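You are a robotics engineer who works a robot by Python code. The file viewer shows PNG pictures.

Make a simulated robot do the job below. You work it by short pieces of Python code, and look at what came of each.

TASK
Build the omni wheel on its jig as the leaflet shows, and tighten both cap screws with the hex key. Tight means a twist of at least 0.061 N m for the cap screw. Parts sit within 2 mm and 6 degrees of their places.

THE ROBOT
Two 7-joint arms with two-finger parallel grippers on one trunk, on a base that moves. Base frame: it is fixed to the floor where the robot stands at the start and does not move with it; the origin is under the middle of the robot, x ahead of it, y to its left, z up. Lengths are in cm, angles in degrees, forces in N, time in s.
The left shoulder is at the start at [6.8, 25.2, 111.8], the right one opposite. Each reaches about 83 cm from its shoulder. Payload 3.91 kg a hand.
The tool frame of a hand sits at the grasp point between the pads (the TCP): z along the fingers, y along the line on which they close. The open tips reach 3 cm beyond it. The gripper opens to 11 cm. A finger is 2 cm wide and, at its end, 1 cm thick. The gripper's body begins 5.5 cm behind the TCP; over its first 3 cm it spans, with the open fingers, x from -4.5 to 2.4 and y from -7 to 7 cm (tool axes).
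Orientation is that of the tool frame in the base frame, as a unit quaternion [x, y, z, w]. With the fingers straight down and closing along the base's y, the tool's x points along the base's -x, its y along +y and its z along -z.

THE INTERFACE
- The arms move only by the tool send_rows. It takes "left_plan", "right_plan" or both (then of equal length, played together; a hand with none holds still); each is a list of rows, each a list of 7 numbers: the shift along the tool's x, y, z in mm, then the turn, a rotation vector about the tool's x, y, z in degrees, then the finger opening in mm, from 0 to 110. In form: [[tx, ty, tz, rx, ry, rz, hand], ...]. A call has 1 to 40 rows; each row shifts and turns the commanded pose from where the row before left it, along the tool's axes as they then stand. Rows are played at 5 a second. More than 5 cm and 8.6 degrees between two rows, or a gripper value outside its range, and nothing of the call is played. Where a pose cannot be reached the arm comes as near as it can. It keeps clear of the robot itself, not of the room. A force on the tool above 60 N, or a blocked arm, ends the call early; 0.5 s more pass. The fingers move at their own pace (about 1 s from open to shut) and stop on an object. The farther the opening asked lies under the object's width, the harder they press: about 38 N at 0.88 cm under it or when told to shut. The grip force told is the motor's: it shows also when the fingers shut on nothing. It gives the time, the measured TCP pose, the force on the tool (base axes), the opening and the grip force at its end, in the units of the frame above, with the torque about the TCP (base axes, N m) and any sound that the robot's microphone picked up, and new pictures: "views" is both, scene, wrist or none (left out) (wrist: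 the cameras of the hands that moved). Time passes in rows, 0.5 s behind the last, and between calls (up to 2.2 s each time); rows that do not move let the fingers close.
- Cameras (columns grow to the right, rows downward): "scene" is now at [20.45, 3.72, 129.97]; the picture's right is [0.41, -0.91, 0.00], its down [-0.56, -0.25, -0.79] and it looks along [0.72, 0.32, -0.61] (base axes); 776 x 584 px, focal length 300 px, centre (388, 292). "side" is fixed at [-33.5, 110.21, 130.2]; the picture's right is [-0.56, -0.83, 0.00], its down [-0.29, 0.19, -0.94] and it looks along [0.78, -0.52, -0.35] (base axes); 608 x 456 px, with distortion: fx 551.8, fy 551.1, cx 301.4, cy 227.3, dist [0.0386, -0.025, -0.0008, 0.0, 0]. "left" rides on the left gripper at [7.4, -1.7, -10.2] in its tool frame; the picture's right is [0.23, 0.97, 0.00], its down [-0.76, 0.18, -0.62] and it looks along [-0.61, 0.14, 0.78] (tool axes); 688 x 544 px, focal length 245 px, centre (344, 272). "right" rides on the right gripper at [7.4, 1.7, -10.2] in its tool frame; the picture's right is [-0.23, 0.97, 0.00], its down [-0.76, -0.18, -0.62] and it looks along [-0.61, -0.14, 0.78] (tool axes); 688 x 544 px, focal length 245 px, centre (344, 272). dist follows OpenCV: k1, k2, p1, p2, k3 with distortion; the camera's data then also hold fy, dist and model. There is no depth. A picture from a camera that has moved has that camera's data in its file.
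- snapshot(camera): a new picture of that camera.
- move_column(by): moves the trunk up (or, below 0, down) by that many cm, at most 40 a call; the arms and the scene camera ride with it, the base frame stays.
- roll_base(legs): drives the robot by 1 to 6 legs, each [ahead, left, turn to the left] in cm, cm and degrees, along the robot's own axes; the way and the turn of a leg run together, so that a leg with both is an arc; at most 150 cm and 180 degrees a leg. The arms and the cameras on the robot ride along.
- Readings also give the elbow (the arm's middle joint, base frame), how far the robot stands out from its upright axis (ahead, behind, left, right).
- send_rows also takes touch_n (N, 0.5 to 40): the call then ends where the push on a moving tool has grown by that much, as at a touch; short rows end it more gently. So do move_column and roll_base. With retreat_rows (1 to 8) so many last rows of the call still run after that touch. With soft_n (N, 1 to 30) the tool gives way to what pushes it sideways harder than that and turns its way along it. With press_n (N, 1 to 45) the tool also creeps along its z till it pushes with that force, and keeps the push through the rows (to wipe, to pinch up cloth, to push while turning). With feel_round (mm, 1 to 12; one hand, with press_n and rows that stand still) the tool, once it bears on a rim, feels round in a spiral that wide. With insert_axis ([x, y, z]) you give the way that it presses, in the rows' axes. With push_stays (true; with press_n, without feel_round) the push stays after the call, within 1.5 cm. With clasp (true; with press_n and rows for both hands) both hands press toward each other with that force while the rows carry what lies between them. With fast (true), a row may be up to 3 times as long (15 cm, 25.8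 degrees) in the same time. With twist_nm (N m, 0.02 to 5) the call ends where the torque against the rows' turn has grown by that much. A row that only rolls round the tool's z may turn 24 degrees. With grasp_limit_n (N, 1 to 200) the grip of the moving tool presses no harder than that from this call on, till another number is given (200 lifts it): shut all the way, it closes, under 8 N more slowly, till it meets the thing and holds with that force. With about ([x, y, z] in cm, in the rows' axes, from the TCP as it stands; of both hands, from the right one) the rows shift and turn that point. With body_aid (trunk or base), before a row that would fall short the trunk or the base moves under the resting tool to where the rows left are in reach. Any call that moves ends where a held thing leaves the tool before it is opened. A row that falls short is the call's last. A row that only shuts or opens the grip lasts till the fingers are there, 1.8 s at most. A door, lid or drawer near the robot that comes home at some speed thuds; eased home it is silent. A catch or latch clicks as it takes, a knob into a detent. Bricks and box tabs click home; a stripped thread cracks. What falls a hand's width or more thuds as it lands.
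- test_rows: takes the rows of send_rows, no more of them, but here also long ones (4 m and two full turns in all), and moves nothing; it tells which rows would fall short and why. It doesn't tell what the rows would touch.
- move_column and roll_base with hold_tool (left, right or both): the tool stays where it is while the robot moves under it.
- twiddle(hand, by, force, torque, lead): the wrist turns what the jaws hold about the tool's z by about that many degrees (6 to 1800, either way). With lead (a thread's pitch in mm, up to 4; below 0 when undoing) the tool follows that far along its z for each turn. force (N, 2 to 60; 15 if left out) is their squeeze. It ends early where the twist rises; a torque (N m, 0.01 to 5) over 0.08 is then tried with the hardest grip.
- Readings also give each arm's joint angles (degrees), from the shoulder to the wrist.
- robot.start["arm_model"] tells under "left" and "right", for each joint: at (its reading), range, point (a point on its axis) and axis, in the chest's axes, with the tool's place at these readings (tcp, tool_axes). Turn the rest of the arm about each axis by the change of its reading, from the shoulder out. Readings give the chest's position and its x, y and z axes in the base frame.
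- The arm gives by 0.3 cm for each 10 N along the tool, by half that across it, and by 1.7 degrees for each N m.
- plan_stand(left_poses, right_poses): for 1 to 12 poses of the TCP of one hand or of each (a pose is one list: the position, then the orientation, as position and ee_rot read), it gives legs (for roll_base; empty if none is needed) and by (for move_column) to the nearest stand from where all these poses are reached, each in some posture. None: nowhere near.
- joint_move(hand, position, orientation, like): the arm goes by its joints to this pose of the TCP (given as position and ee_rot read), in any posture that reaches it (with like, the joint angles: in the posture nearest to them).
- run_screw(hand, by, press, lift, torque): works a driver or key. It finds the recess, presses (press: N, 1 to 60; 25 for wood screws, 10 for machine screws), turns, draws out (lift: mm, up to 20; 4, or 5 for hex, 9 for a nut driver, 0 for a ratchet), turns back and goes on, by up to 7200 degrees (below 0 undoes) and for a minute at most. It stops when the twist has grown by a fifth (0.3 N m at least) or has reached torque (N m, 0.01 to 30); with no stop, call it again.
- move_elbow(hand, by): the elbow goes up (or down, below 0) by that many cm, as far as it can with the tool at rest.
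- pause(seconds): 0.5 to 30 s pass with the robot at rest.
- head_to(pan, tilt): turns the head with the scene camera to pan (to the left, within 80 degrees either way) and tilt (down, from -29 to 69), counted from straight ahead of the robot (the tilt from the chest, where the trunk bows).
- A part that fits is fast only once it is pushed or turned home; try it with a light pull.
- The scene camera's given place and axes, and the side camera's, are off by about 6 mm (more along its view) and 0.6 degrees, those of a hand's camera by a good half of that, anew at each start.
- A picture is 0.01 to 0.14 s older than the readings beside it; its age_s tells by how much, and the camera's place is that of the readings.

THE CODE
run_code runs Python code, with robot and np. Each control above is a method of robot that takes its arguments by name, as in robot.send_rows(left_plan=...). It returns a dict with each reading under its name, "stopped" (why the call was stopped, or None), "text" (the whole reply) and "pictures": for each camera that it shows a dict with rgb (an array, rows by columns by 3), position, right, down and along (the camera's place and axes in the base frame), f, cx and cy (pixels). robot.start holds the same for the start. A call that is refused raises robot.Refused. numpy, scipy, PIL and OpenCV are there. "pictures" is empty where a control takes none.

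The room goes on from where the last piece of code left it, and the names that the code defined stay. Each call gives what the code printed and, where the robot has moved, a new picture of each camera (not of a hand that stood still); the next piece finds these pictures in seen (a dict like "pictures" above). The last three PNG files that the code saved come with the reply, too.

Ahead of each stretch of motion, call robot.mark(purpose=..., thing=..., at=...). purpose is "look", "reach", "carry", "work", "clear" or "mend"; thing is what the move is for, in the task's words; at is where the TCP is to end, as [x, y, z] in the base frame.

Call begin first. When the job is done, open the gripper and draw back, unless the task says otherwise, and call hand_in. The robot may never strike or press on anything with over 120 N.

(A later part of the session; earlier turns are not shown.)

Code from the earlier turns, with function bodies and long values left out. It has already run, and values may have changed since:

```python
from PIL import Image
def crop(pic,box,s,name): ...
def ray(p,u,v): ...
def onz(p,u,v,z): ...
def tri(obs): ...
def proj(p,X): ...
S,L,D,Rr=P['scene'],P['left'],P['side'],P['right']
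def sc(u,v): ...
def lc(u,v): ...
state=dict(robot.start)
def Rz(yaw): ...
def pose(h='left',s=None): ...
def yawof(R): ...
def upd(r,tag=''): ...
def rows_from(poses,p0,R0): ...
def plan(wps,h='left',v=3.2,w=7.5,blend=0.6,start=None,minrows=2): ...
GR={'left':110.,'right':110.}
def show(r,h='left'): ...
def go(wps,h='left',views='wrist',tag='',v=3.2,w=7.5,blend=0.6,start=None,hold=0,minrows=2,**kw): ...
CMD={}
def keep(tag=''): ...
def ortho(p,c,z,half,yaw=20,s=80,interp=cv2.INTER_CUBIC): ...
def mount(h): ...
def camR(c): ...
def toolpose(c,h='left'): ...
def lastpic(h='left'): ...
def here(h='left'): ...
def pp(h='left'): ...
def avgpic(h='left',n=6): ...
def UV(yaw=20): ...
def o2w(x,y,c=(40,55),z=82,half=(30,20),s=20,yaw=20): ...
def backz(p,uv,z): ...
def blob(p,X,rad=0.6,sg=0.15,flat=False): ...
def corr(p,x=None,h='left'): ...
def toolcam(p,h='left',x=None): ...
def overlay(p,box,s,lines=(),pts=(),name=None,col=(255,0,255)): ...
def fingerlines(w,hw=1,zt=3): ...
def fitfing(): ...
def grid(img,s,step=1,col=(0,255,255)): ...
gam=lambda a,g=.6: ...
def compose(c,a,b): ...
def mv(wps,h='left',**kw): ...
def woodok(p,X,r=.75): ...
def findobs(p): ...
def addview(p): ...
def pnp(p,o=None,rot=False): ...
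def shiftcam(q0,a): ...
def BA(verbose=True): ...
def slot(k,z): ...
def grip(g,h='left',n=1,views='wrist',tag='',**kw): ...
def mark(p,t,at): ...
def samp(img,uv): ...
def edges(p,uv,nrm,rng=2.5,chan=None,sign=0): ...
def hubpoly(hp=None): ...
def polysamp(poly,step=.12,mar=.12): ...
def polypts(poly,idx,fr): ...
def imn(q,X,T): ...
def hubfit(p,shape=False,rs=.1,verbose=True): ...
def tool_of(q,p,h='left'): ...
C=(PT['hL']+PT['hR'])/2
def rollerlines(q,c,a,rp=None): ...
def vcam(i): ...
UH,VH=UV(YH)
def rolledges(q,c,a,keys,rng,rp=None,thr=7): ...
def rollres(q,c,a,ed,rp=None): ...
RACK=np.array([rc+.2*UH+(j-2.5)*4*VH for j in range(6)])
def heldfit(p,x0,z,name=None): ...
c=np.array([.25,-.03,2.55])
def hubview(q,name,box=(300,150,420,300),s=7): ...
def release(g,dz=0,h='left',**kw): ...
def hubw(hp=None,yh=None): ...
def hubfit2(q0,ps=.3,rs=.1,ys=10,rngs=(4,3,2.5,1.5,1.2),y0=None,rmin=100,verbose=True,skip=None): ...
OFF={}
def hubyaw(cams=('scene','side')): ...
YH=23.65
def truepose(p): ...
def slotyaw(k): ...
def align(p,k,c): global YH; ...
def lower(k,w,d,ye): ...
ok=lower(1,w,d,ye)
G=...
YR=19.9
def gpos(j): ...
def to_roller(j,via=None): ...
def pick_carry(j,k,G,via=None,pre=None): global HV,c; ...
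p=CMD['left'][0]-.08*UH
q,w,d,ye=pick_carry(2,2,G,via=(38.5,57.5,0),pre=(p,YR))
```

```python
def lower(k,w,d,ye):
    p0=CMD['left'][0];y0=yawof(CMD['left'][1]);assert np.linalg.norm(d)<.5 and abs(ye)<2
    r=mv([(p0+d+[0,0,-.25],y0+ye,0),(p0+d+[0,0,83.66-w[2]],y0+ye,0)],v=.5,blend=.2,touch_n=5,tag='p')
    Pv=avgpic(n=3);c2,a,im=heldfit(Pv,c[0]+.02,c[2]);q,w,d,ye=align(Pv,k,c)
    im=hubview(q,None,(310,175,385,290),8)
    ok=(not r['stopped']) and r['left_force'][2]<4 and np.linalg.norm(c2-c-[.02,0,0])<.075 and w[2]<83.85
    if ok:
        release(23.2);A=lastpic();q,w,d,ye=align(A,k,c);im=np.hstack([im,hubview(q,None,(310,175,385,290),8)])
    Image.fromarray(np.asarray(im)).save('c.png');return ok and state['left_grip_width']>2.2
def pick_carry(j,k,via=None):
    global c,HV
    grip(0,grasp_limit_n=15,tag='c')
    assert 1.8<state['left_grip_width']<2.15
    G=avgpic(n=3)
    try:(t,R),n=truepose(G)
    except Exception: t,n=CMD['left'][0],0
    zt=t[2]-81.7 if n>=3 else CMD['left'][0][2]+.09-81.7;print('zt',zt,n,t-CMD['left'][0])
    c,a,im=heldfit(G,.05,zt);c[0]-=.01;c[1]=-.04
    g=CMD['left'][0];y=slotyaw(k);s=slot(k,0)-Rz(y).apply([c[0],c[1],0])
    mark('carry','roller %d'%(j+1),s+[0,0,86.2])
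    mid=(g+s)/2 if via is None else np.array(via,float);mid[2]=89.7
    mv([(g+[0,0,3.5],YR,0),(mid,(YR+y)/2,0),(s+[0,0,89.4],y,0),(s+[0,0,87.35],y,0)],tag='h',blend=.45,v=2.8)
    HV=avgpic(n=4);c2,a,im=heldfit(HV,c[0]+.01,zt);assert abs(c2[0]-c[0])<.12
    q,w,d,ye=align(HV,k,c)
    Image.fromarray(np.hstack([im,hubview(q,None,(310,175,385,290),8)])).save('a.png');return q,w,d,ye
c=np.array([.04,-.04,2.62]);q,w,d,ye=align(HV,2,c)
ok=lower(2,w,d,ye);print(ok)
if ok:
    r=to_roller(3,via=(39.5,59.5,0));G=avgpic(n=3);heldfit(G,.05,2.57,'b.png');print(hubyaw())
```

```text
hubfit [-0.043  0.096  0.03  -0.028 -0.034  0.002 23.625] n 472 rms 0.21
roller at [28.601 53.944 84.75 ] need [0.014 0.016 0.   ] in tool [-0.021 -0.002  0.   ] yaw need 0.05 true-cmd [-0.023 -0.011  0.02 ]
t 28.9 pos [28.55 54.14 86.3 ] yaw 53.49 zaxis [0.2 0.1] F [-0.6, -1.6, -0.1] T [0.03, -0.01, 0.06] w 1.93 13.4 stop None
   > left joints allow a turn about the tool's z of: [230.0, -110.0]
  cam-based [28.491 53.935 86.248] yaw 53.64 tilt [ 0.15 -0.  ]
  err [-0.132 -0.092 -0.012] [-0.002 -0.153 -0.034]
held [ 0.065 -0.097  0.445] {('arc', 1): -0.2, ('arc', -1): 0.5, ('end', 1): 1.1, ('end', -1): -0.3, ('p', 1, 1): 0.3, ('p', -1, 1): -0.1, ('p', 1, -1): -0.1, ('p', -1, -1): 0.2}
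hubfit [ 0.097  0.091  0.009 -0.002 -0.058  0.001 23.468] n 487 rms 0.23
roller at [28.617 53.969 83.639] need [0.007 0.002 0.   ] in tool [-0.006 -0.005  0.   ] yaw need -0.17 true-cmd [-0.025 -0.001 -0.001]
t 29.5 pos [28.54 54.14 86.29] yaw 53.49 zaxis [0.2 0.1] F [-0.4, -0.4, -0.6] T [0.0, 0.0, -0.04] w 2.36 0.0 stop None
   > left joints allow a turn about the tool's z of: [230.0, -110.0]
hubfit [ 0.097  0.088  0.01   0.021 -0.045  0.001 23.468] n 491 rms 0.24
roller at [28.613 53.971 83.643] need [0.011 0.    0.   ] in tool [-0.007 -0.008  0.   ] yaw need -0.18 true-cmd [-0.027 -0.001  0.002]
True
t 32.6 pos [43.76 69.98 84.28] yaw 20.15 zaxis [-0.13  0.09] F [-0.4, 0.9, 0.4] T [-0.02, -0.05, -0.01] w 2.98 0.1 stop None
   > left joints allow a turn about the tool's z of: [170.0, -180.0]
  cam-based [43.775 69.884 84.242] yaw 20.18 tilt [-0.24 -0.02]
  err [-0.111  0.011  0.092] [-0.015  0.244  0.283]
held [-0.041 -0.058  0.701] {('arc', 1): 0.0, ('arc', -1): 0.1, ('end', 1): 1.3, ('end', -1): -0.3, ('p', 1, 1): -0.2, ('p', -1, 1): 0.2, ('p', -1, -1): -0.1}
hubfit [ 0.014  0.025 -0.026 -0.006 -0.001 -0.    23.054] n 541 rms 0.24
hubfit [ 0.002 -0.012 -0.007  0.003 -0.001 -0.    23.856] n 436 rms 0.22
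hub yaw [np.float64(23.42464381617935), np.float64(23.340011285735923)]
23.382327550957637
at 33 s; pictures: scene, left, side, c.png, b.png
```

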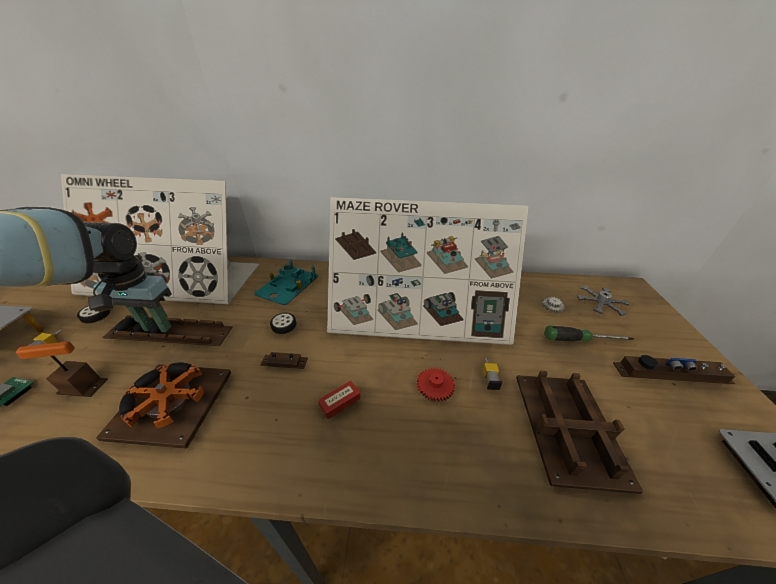

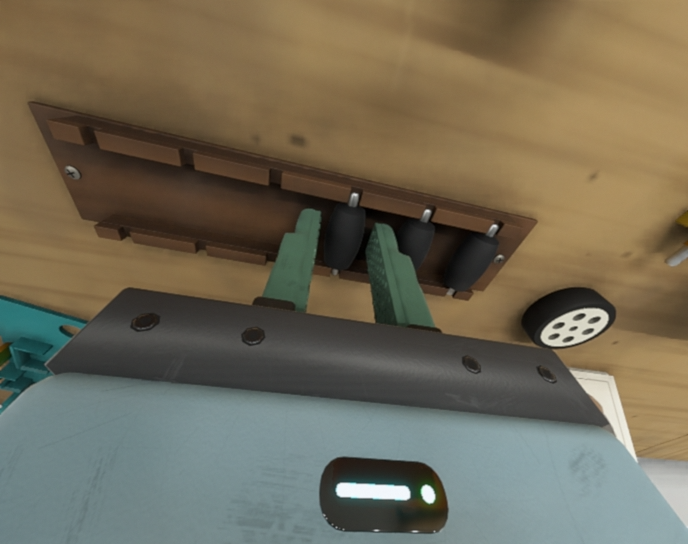

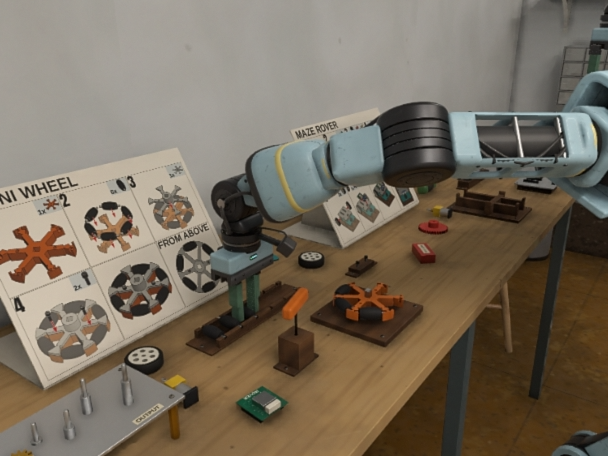

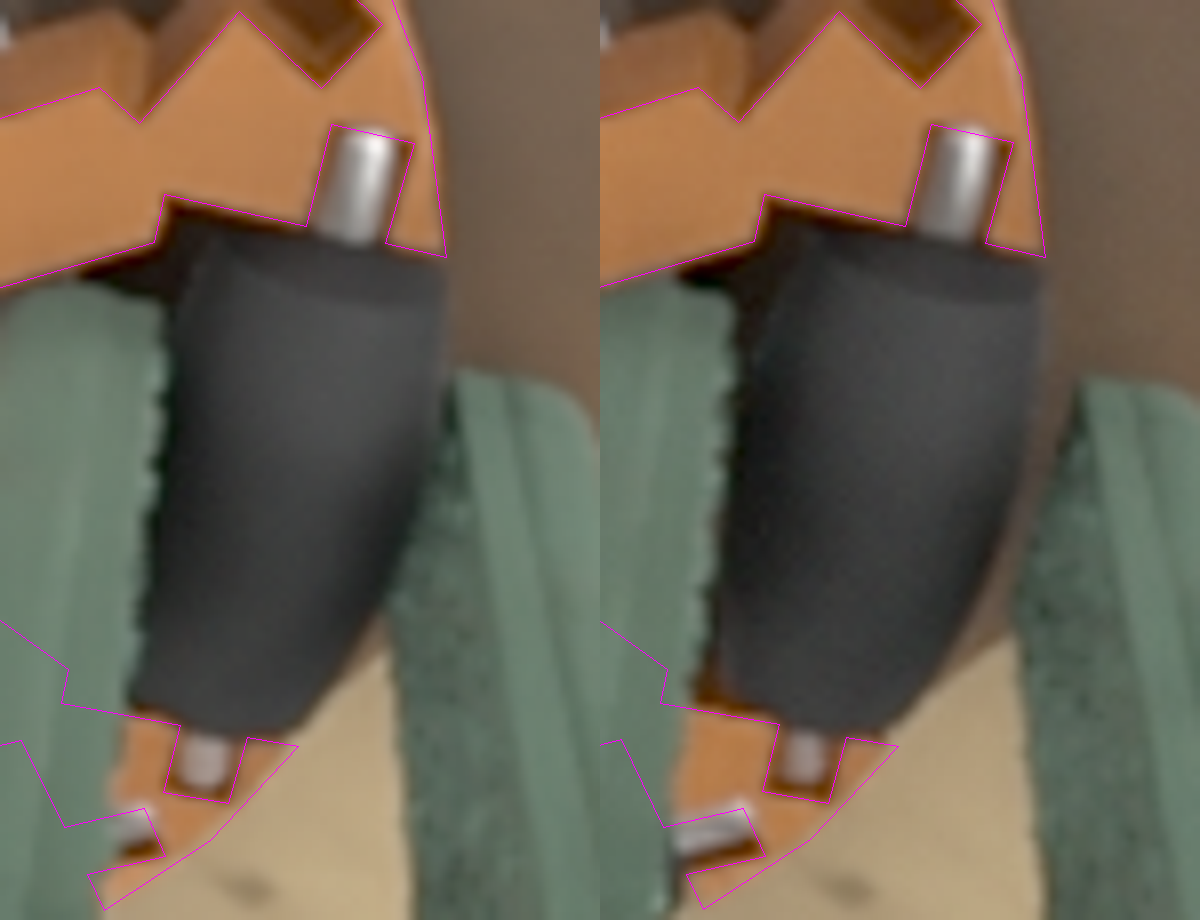

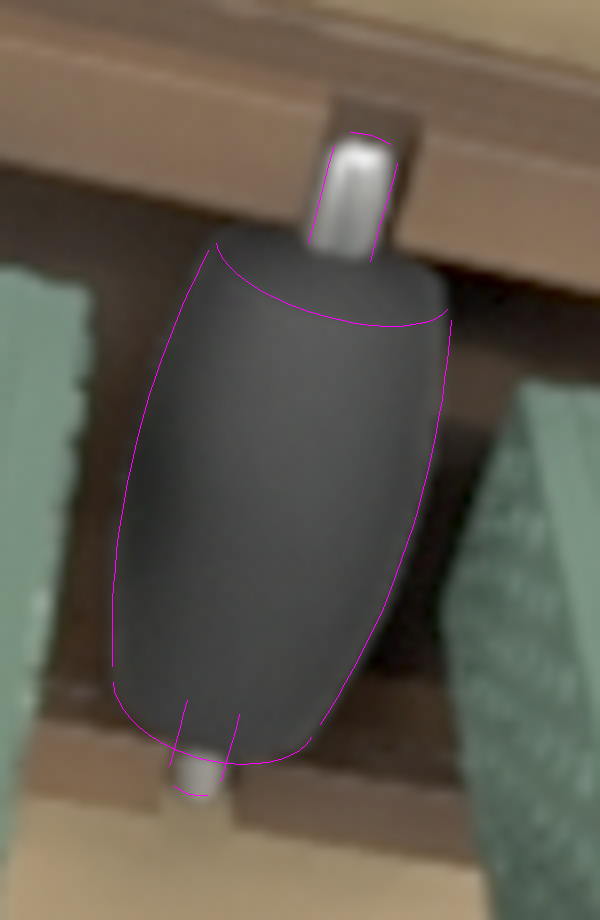

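```python
q,w,d,ye=pick_carry(3,3,via=(38.5,58,0))
ok=np.linalg.norm(d)<.25 and lower(3,w,d,ye);print(ok)
if ok:
    r=to_roller(4,via=(39,60,0));G=avgpic(n=3);heldfit(G,.0,2.55,'b.png');print(hubyaw())
```

```text
t 33.3 pos [43.74 69.99 84.28] yaw 19.70 zaxis [-0.13  0.09] F [0.7, 0.0, -0.4] T [0.01, -0.03, -0.02] w 1.99 8.6 stop None
   > left joints allow a turn about the tool's z of: [170.0, -180.0]
zt 2.5400000000000205 2 [-0.062 -0.09   0.083]
held [-0.082 -0.032 -0.165] {('arc', 1): 0.2, ('arc', -1): 0.5, ('end', 1): 1.1, ('end', -1): -0.4, ('p', 1, 1): -0.4, ('p', -1, 1): 0.2, ('p', 1, -1): 1.0, ('p', -1, -1): 0.0}
t 37.1 pos [27.87 48.68 87.51] yaw 113.41 zaxis [ 0.29 -0.19] F [1.5, -0.7, 0.3] T [-0.02, -0.01, 0.02] w 1.95 14.3 stop None
   > left joints allow a turn about the tool's z of: [300.0, -40.0]
  cam-based [28.015 48.69  87.306] yaw 113.37 tilt [ 0.21 -0.26]
  err [-0.017 -0.014 -0.044] [-0.261 -0.213 -0.103]
held [-0.021 -0.067  0.024] {('arc', 1): -0.4, ('arc', -1): 0.3, ('end', 1): 1.0, ('end', -1): -0.9, ('p', 1, 1): 0.6, ('p', -1, 1): -0.5, ('p', 1, -1): -0.6, ('p', -1, -1): 0.5}
hubfit [-0.087 -0.087  0.07   0.11   0.     0.002 23.401] n 468 rms 0.22
roller at [27.938 48.715 84.846] need [0.092 0.095 0.   ] in tool [-0.051 -0.122  0.   ] yaw need 0.03 true-cmd [-0.104 -0.083  0.036]
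t 38.4 pos [28.   48.7  86.27] yaw 113.26 zaxis [ 0.07 -0.32] F [-1.2, -1.3, 0.1] T [-0.04, 0.01, -0.05] w 1.95 14.6 stop None
   > left joints allow a turn about the tool's z of: [300.0, -40.0]
  cam-based [28.025 48.79  86.255] yaw 113.19 tilt [ 0.11 -0.34]
  err [-0.099 -0.01   0.091] [-0.339 -0.11  -0.309]
held [-0.036 -0.076  0.133] {('arc', 1): -0.1, ('arc', -1): 0.5, ('end', 1): 0.8, ('end', -1): -0.4, ('p', 1, 1): -0.2, ('p', -1, 1): 0.1, ('p', 1, -1): -0.9, ('p', -1, -1): 0.4}
hubfit [ 0.019 -0.051 -0.025  0.095 -0.105 -0.    23.389] n 499 rms 0.24
roller at [28.072 48.845 83.692] need [-0.042 -0.033  0.   ] in tool [ 0.014  0.052 -0.   ] yaw need 0.20 true-cmd [-0.063 -0.045  0.068]
t 39.3 pos [28.   48.72 86.27] yaw 113.26 zaxis [-0.03 -0.25] F [0.1, -0.3, -0.1] T [0.01, -0.01, 0.02] w 2.55 0.0 stop None
   > left joints allow a turn about the tool's z of: [300.0, -40.0]
hubfit [ 0.033 -0.048 -0.013  0.082 -0.033 -0.001 23.462] n 496 rms 0.22
roller at [28.064 48.865 83.702] need [-0.032 -0.06   0.   ] in tool [0.042 0.053 0.   ] yaw need 0.27 true-cmd [-0.062 -0.022  0.079]
True
t 43.2 pos [42.42 73.82 84.24] yaw 19.92 zaxis [ 0.25 -0.07] F [0.0, -0.5, 0.4] T [0.0, 0.01, 0.01] w 2.82 0.0 stop None
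   > left joints allow a turn about the tool's z of: [160.0, -190.0]
  cam-based [42.363 73.648 84.204] yaw 19.89 tilt [ 0.24 -0.04]
  err [-0.151  0.018  0.054] [-0.039 -0.242 -0.005]
held [ 0.038 -0.133  0.019] {('arc', 1): -0.1, ('arc', -1): 0.2, ('end', -1): -0.2, ('p', 1, 1): -0.4, ('p', -1, 1): 0.1, ('p', 1, -1): 0.5, ('p', -1, -1): -0.1}
hubfit [ 0.022  0.013 -0.011 -0.006 -0.001 -0.    23.154] n 524 rms 0.24
hubfit [-0.013  0.001  0.002  0.002 -0.001 -0.    23.933] n 413 rms 0.24
hub yaw [np.float64(23.52439919361849), np.float64(23.4169045300193)]
23.470651861818894
at 43 s; pictures: scene, left, side, a.png, c.png, b.png
```

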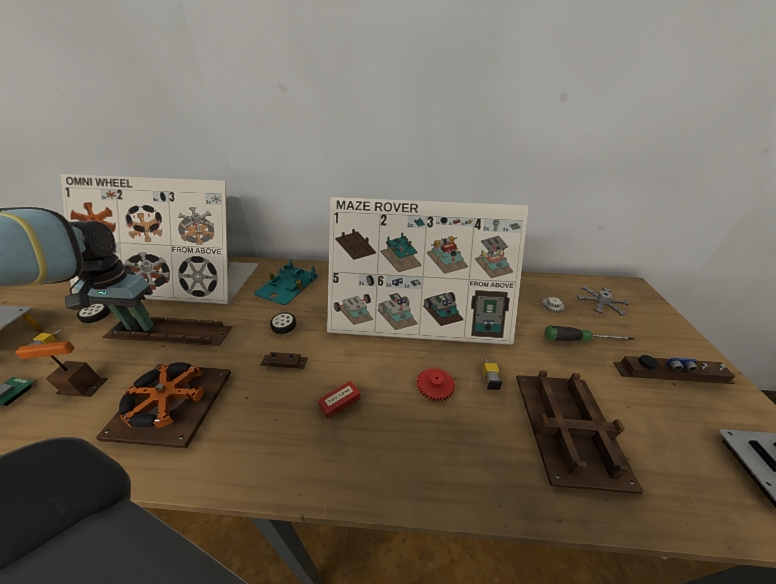

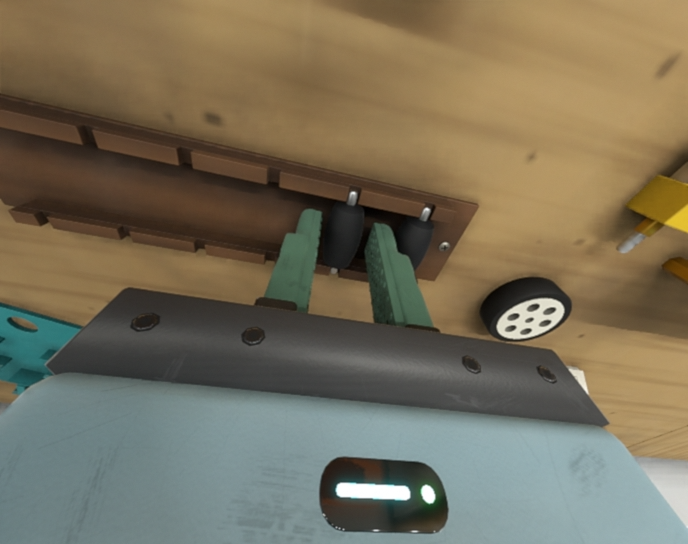

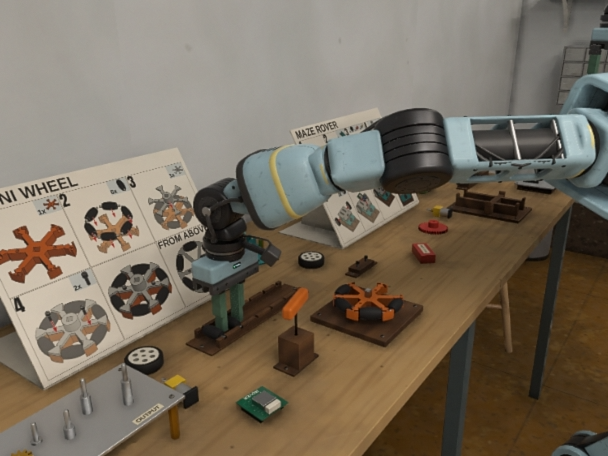

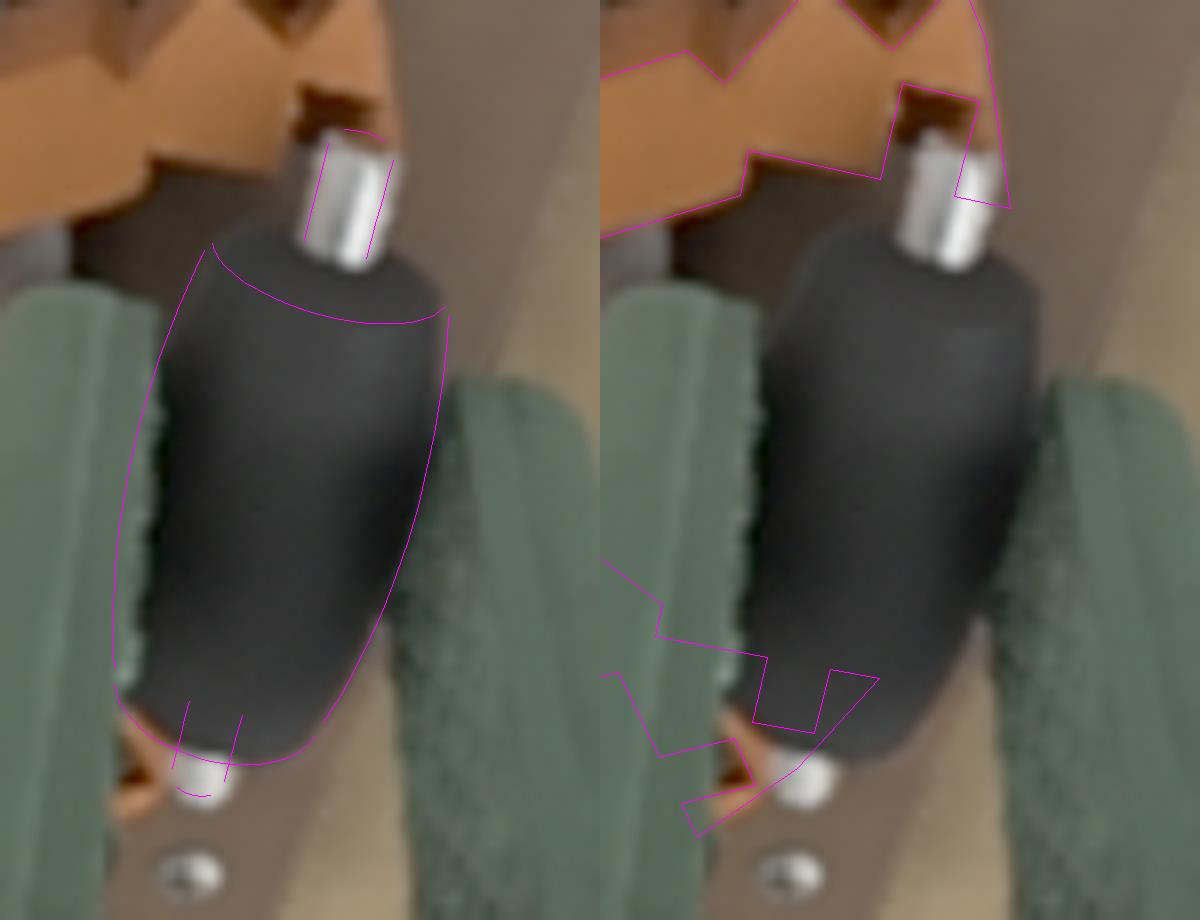

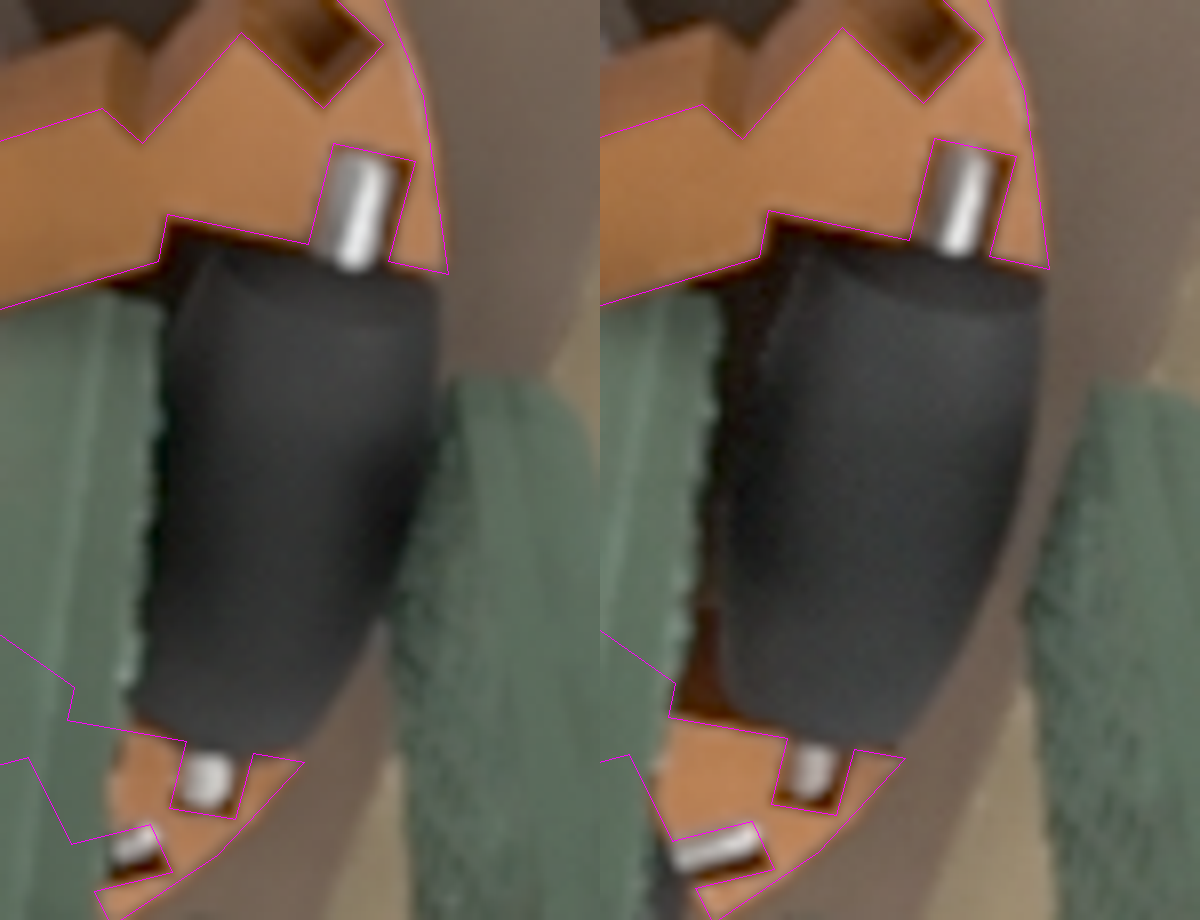

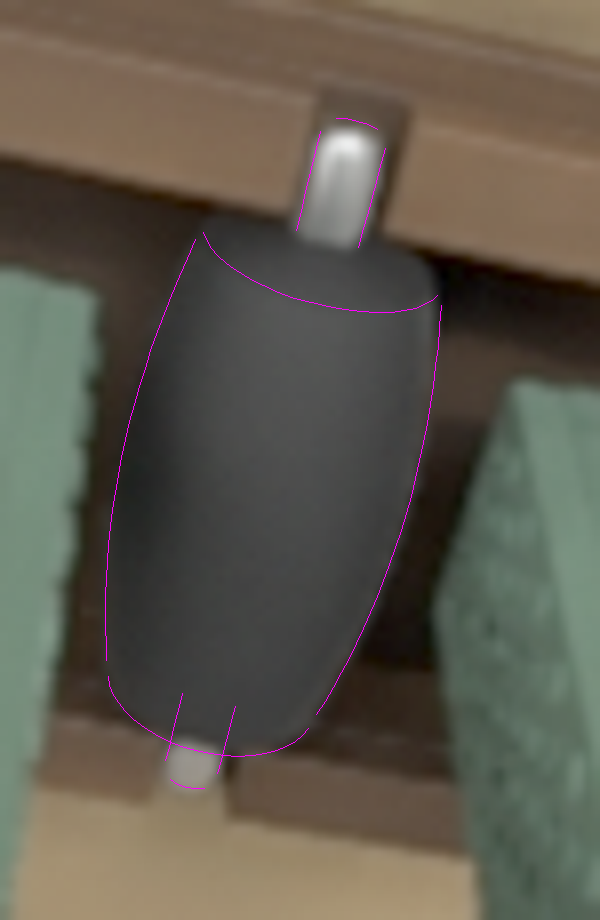

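```python
RACK[5]-=.08*VH
q,w,d,ye=pick_carry(4,4,via=(38.8,60,0))
ok=np.linalg.norm(d)<.25 and lower(4,w,d,ye);print(ok)
if ok:
    r=to_roller(5,via=(39,62,0));G=avgpic(n=3);heldfit(G,.0,2.55,'b.png');print(hubyaw())
```

```text
t 44.1 pos [42.42 73.8  84.24] yaw 19.92 zaxis [ 0.25 -0.07] F [1.2, -0.1, 0.3] T [-0.04, 0.0, 0.04] w 1.95 13.4 stop None
   > left joints allow a turn about the tool's z of: [160.0, -190.0]
zt 2.5400000000000063 2 [-0.028 -0.01   0.125]
held [ 0.045 -0.055  0.329] {('arc', 1): -0.4, ('arc', -1): 0.4, ('end', -1): -0.2, ('p', 1, 1): -0.1, ('p', -1, 1): 0.3, ('p', 1, -1): 0.4, ('p', -1, -1): -0.7}
t 47.6 pos [32.07 45.75 87.54] yaw -6.42 zaxis [-0.22  0.13] F [-0.3, -0.5, 0.3] T [0.02, 0.02, -0.02] w 1.95 13.2 stop None
   > left joints allow a turn about the tool's z of: [190.0, -150.0]
  cam-based [32.278 45.791 87.346] yaw -6.45 tilt [-0.11  0.07]
  err [ 0.028  0.045 -0.004] [0.072 0.111 0.089]
held [ 0.055 -0.045  0.481] {('arc', 1): -0.6, ('arc', -1): 0.9, ('end', -1): -0.5, ('p', 1, 1): -0.6, ('p', -1, 1): -0.3, ('p', 1, -1): -0.2, ('p', -1, -1): 0.8}
hubfit [ 0.064 -0.052 -0.005  0.116  0.043 -0.002 23.514] n 352 rms 0.22
roller at [32.288 45.731 84.798] need [-0.073 -0.021  0.   ] in tool [ 0.071 -0.03   0.   ] yaw need -0.03 true-cmd [ 0.085  0.013 -0.012]
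t 48.8 pos [32.02 45.81 86.31] yaw -6.42 zaxis [-0.22  0.13] F [-0.3, 0.9, -0.1] T [0.0, 0.02, 0.0] w 1.95 13.3 stop None
   > left joints allow a turn about the tool's z of: [190.0, -150.0]
  cam-based [32.177 45.76  86.368] yaw -6.44 tilt [-0.12  0.17]
  err [0.001 0.036 0.155] [0.17  0.115 0.134]
held [ 0.061 -0.049 -0.187] {('arc', 1): -0.2, ('arc', -1): 0.5, ('end', 1): 0.6, ('end', -1): -0.5, ('p', 1, 1): -1.1, ('p', -1, 1): 0.2, ('p', 1, -1): 0.7, ('p', -1, -1): -0.8}
hubfit [ 0.096 -0.008 -0.08   0.073  0.052 -0.003 23.831] n 404 rms 0.24
roller at [32.217 45.739 83.743] need [ 0.026 -0.033  0.   ] in tool [-0.03 -0.03 -0.  ] yaw need 0.27 true-cmd [0.088 0.04  0.07 ]
t 49.3 pos [32.09 45.72 86.34] yaw -6.42 zaxis [-0.22  0.13] F [0.3, -0.1, 0.1] T [0.02, 0.0, 0.02] w 2.34 0.0 stop None
   > left joints allow a turn about the tool's z of: [190.0, -150.0]
hubfit [ 0.025 -0.003 -0.054  0.095 -0.028  0.    23.653] n 418 rms 0.24
roller at [32.255 45.642 83.745] need [-0.028  0.066  0.   ] in tool [0.035 0.062 0.   ] yaw need 0.14 true-cmd [ 0.126 -0.054  0.073]
True
t 53.0 pos [41.22 77.36 84.18] yaw 19.92 zaxis [0.11 0.02] F [0.4, 0.2, 0.1] T [0.0, -0.01, -0.01] w 2.95 0.0 stop None
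   > left joints allow a turn about the tool's z of: [150.0, -200.0]
  cam-based [41.187 77.348 84.124] yaw 20.00 tilt [0.08 0.07]
  err [ 0.018  0.036 -0.026] [ 0.067 -0.084  0.098]
held [-0.007  0.042 -0.036] {('arc', 1): -0.0, ('arc', -1): 0.3, ('end', 1): 1.2, ('end', -1): -0.4, ('p', 1, 1): -0.1, ('p', -1, 1): 0.3, ('p', 1, -1): 0.4, ('p', -1, -1): -0.0}
hubfit [ 0.007  0.012 -0.013 -0.005 -0.002 -0.    23.358] n 518 rms 0.24
hubfit [-0.007 -0.003 -0.005  0.003 -0.002 -0.    24.201] n 418 rms 0.24
hub yaw [np.float64(23.729352952274965), np.float64(23.684232761542553)]
23.70679285690876
at 53 s; pictures: scene, left, side, a.png, c.png, b.png
```

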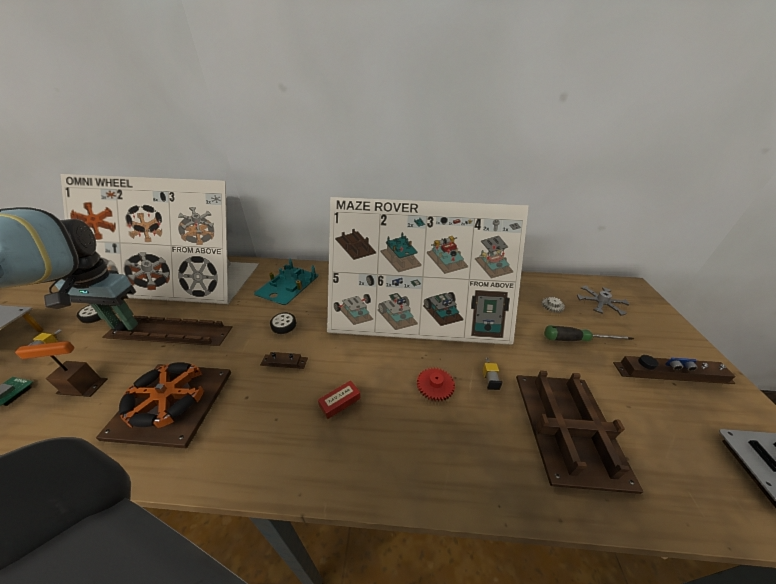

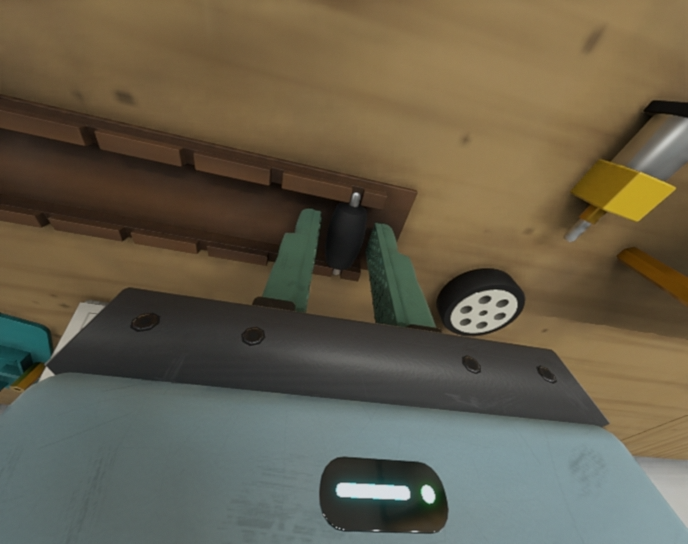

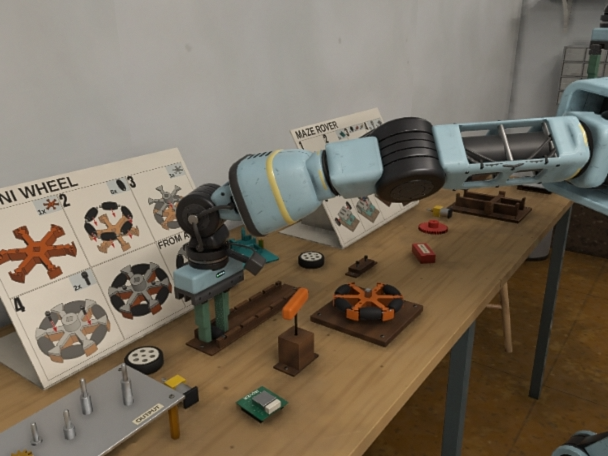

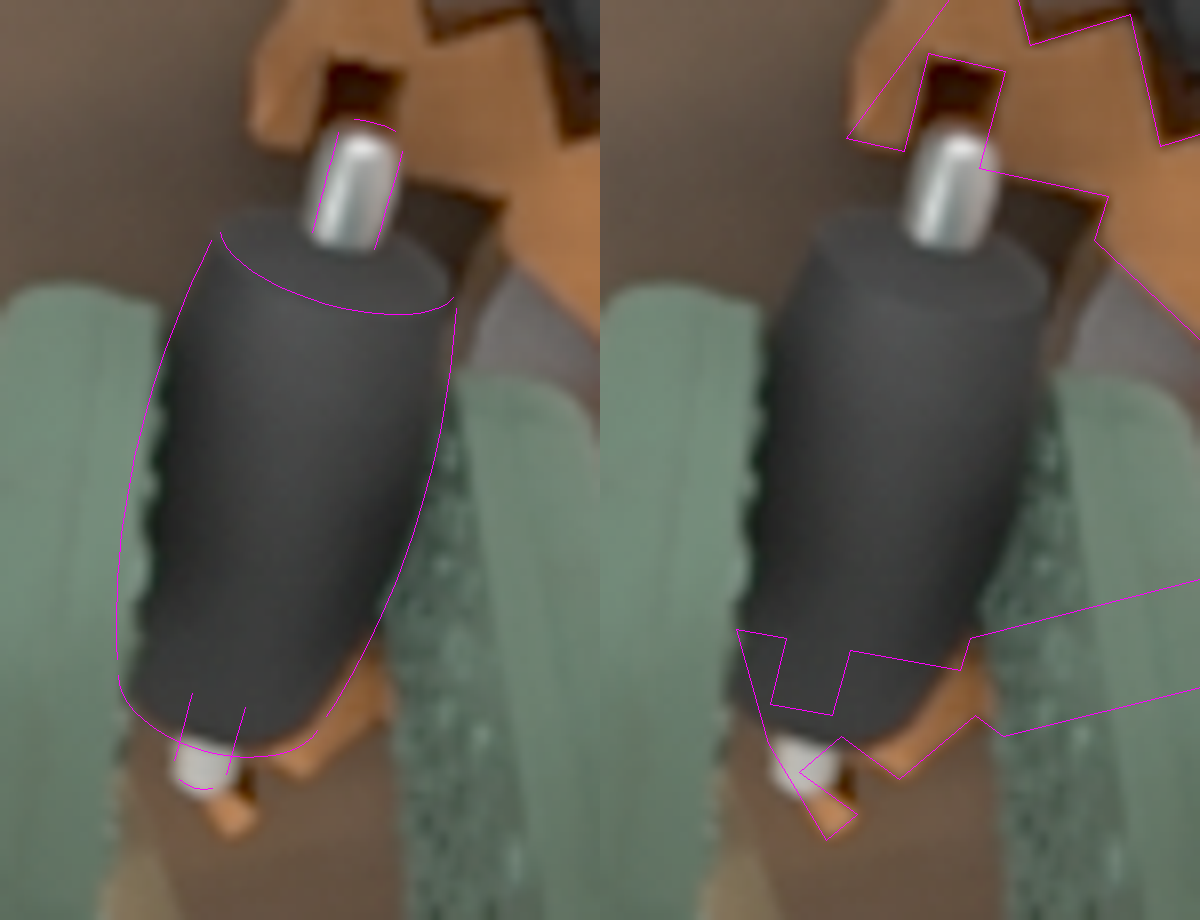

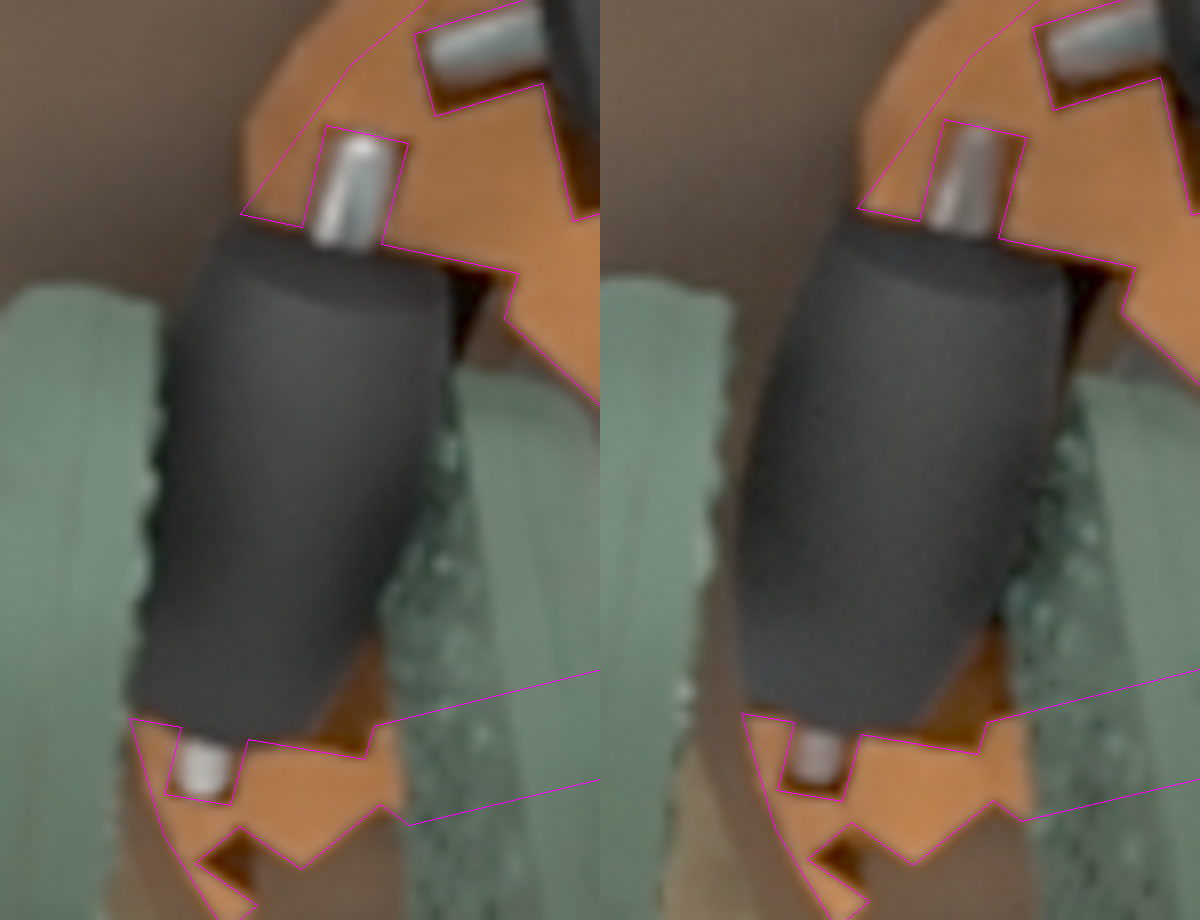

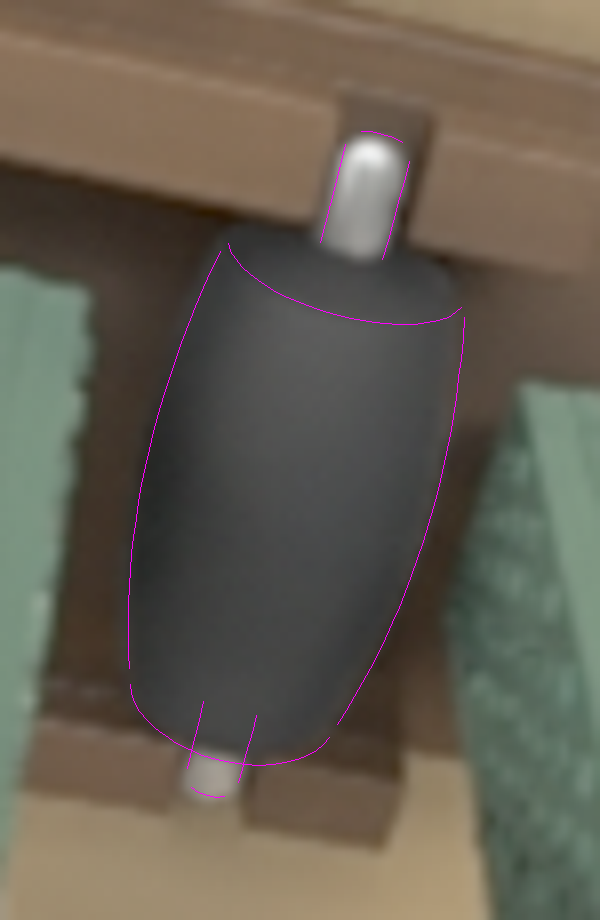

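```python
q,w,d,ye=pick_carry(5,5,via=(39.8,62,0))
ok=np.linalg.norm(d)<.25 and lower(5,w,d,ye);print(ok)
A6=avgpic();qA6,_=hubfit2(corr(A6),.3,.12,2)
grid(gam(ortho(qA6,C,C[2],7,yaw=YH,s=80),.8),80).save('b.png')
```

```text
t 53.9 pos [41.17 77.41 84.18] yaw 19.92 zaxis [0.11 0.02] F [-0.6, 0.2, 0.0] T [0.0, -0.02, -0.01] w 1.96 13.7 stop None
   > left joints allow a turn about the tool's z of: [150.0, -200.0]
zt 2.5400000000000063 2 [-0.056 -0.012  0.03 ]
held [-0.079 -0.023  0.024] {('arc', 1): -0.1, ('arc', -1): 0.5, ('end', 1): 1.3, ('end', -1): -0.3, ('p', 1, 1): -0.3, ('p', -1, 1): 0.1, ('p', 1, -1): 0.0, ('p', -1, -1): -0.1}
t 57.4 pos [36.77 47.81 87.48] yaw 53.85 zaxis [ 0.15 -0.05] F [0.0, 0.2, -0.7] T [0.01, -0.01, 0.01] w 1.96 14.4 stop None
   > left joints allow a turn about the tool's z of: [250.0, -90.0]
  cam-based [36.778 47.717 87.456] yaw 53.76 tilt [ 0.1  -0.08]
  err [-0.128 -0.029  0.106] [-0.08  -0.102  0.106]
held [-0.055 -0.071  0.105] {('arc', 1): -0.2, ('arc', -1): 0.5, ('end', 1): 1.0, ('end', -1): -0.4, ('p', 1, 1): 0.4, ('p', -1, 1): -0.6, ('p', 1, -1): 0.3, ('p', -1, -1): -0.0}
hubfit [ 0.157  0.107 -0.01  -0.055  0.178 -0.005 23.638] n 352 rms 0.21
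roller at [36.986 47.857 84.891] need [ 0.003 -0.064  0.   ] in tool [ 0.05  -0.041  0.   ] yaw need -0.12 true-cmd [-0.001  0.069  0.081]
t 58.8 pos [37.   47.78 86.42] yaw 53.75 zaxis [0.1  0.05] F [-0.7, 1.6, -0.9] T [0.01, -0.02, 0.04] w 1.96 14.6 stop None
   > left joints allow a turn about the tool's z of: [250.0, -90.0]
  cam-based [36.938 47.707 86.336] yaw 53.65 tilt [ 0.03 -0.05]
  err [0.03  0.025 0.217] [-0.049 -0.033  0.116]
held [-0.051 -0.031 -0.119] {('arc', 1): -0.1, ('arc', -1): 0.3, ('end', -1): -0.4, ('p', 1, 1): -0.2, ('p', -1, 1): -0.1, ('p', 1, -1): 0.5, ('p', -1, -1): -0.6}
hubfit [-0.004  0.043 -0.043 -0.094  0.105 -0.    23.624] n 397 rms 0.23
roller at [36.999 47.776 83.736] need [-0.01   0.016  0.   ] in tool [-0.007  0.018 -0.   ] yaw need -0.03 true-cmd [0.008 0.052 0.157]
t 59.5 pos [37.   47.78 86.41] yaw 53.75 zaxis [0.1  0.05] F [0.3, 0.8, 0.1] T [0.04, 0.0, 0.02] w 2.35 0.1 stop None
   > left joints allow a turn about the tool's z of: [250.0, -90.0]
hubfit [ 0.012  0.033 -0.055 -0.071  0.066  0.01  20.626] n 378 rms 0.22
roller at [37.017 47.774 83.72 ] need [-0.195 -0.197  0.   ] in tool [0.274 0.041 0.001] yaw need -3.03 true-cmd [0.026 0.049 0.141]
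True
hubfit [ 0.009  0.031 -0.056 -0.062  0.057 -0.    20.619] n 396 rms 0.22
at 60 s; pictures: scene, left, side, a.png, c.png, b.png
```

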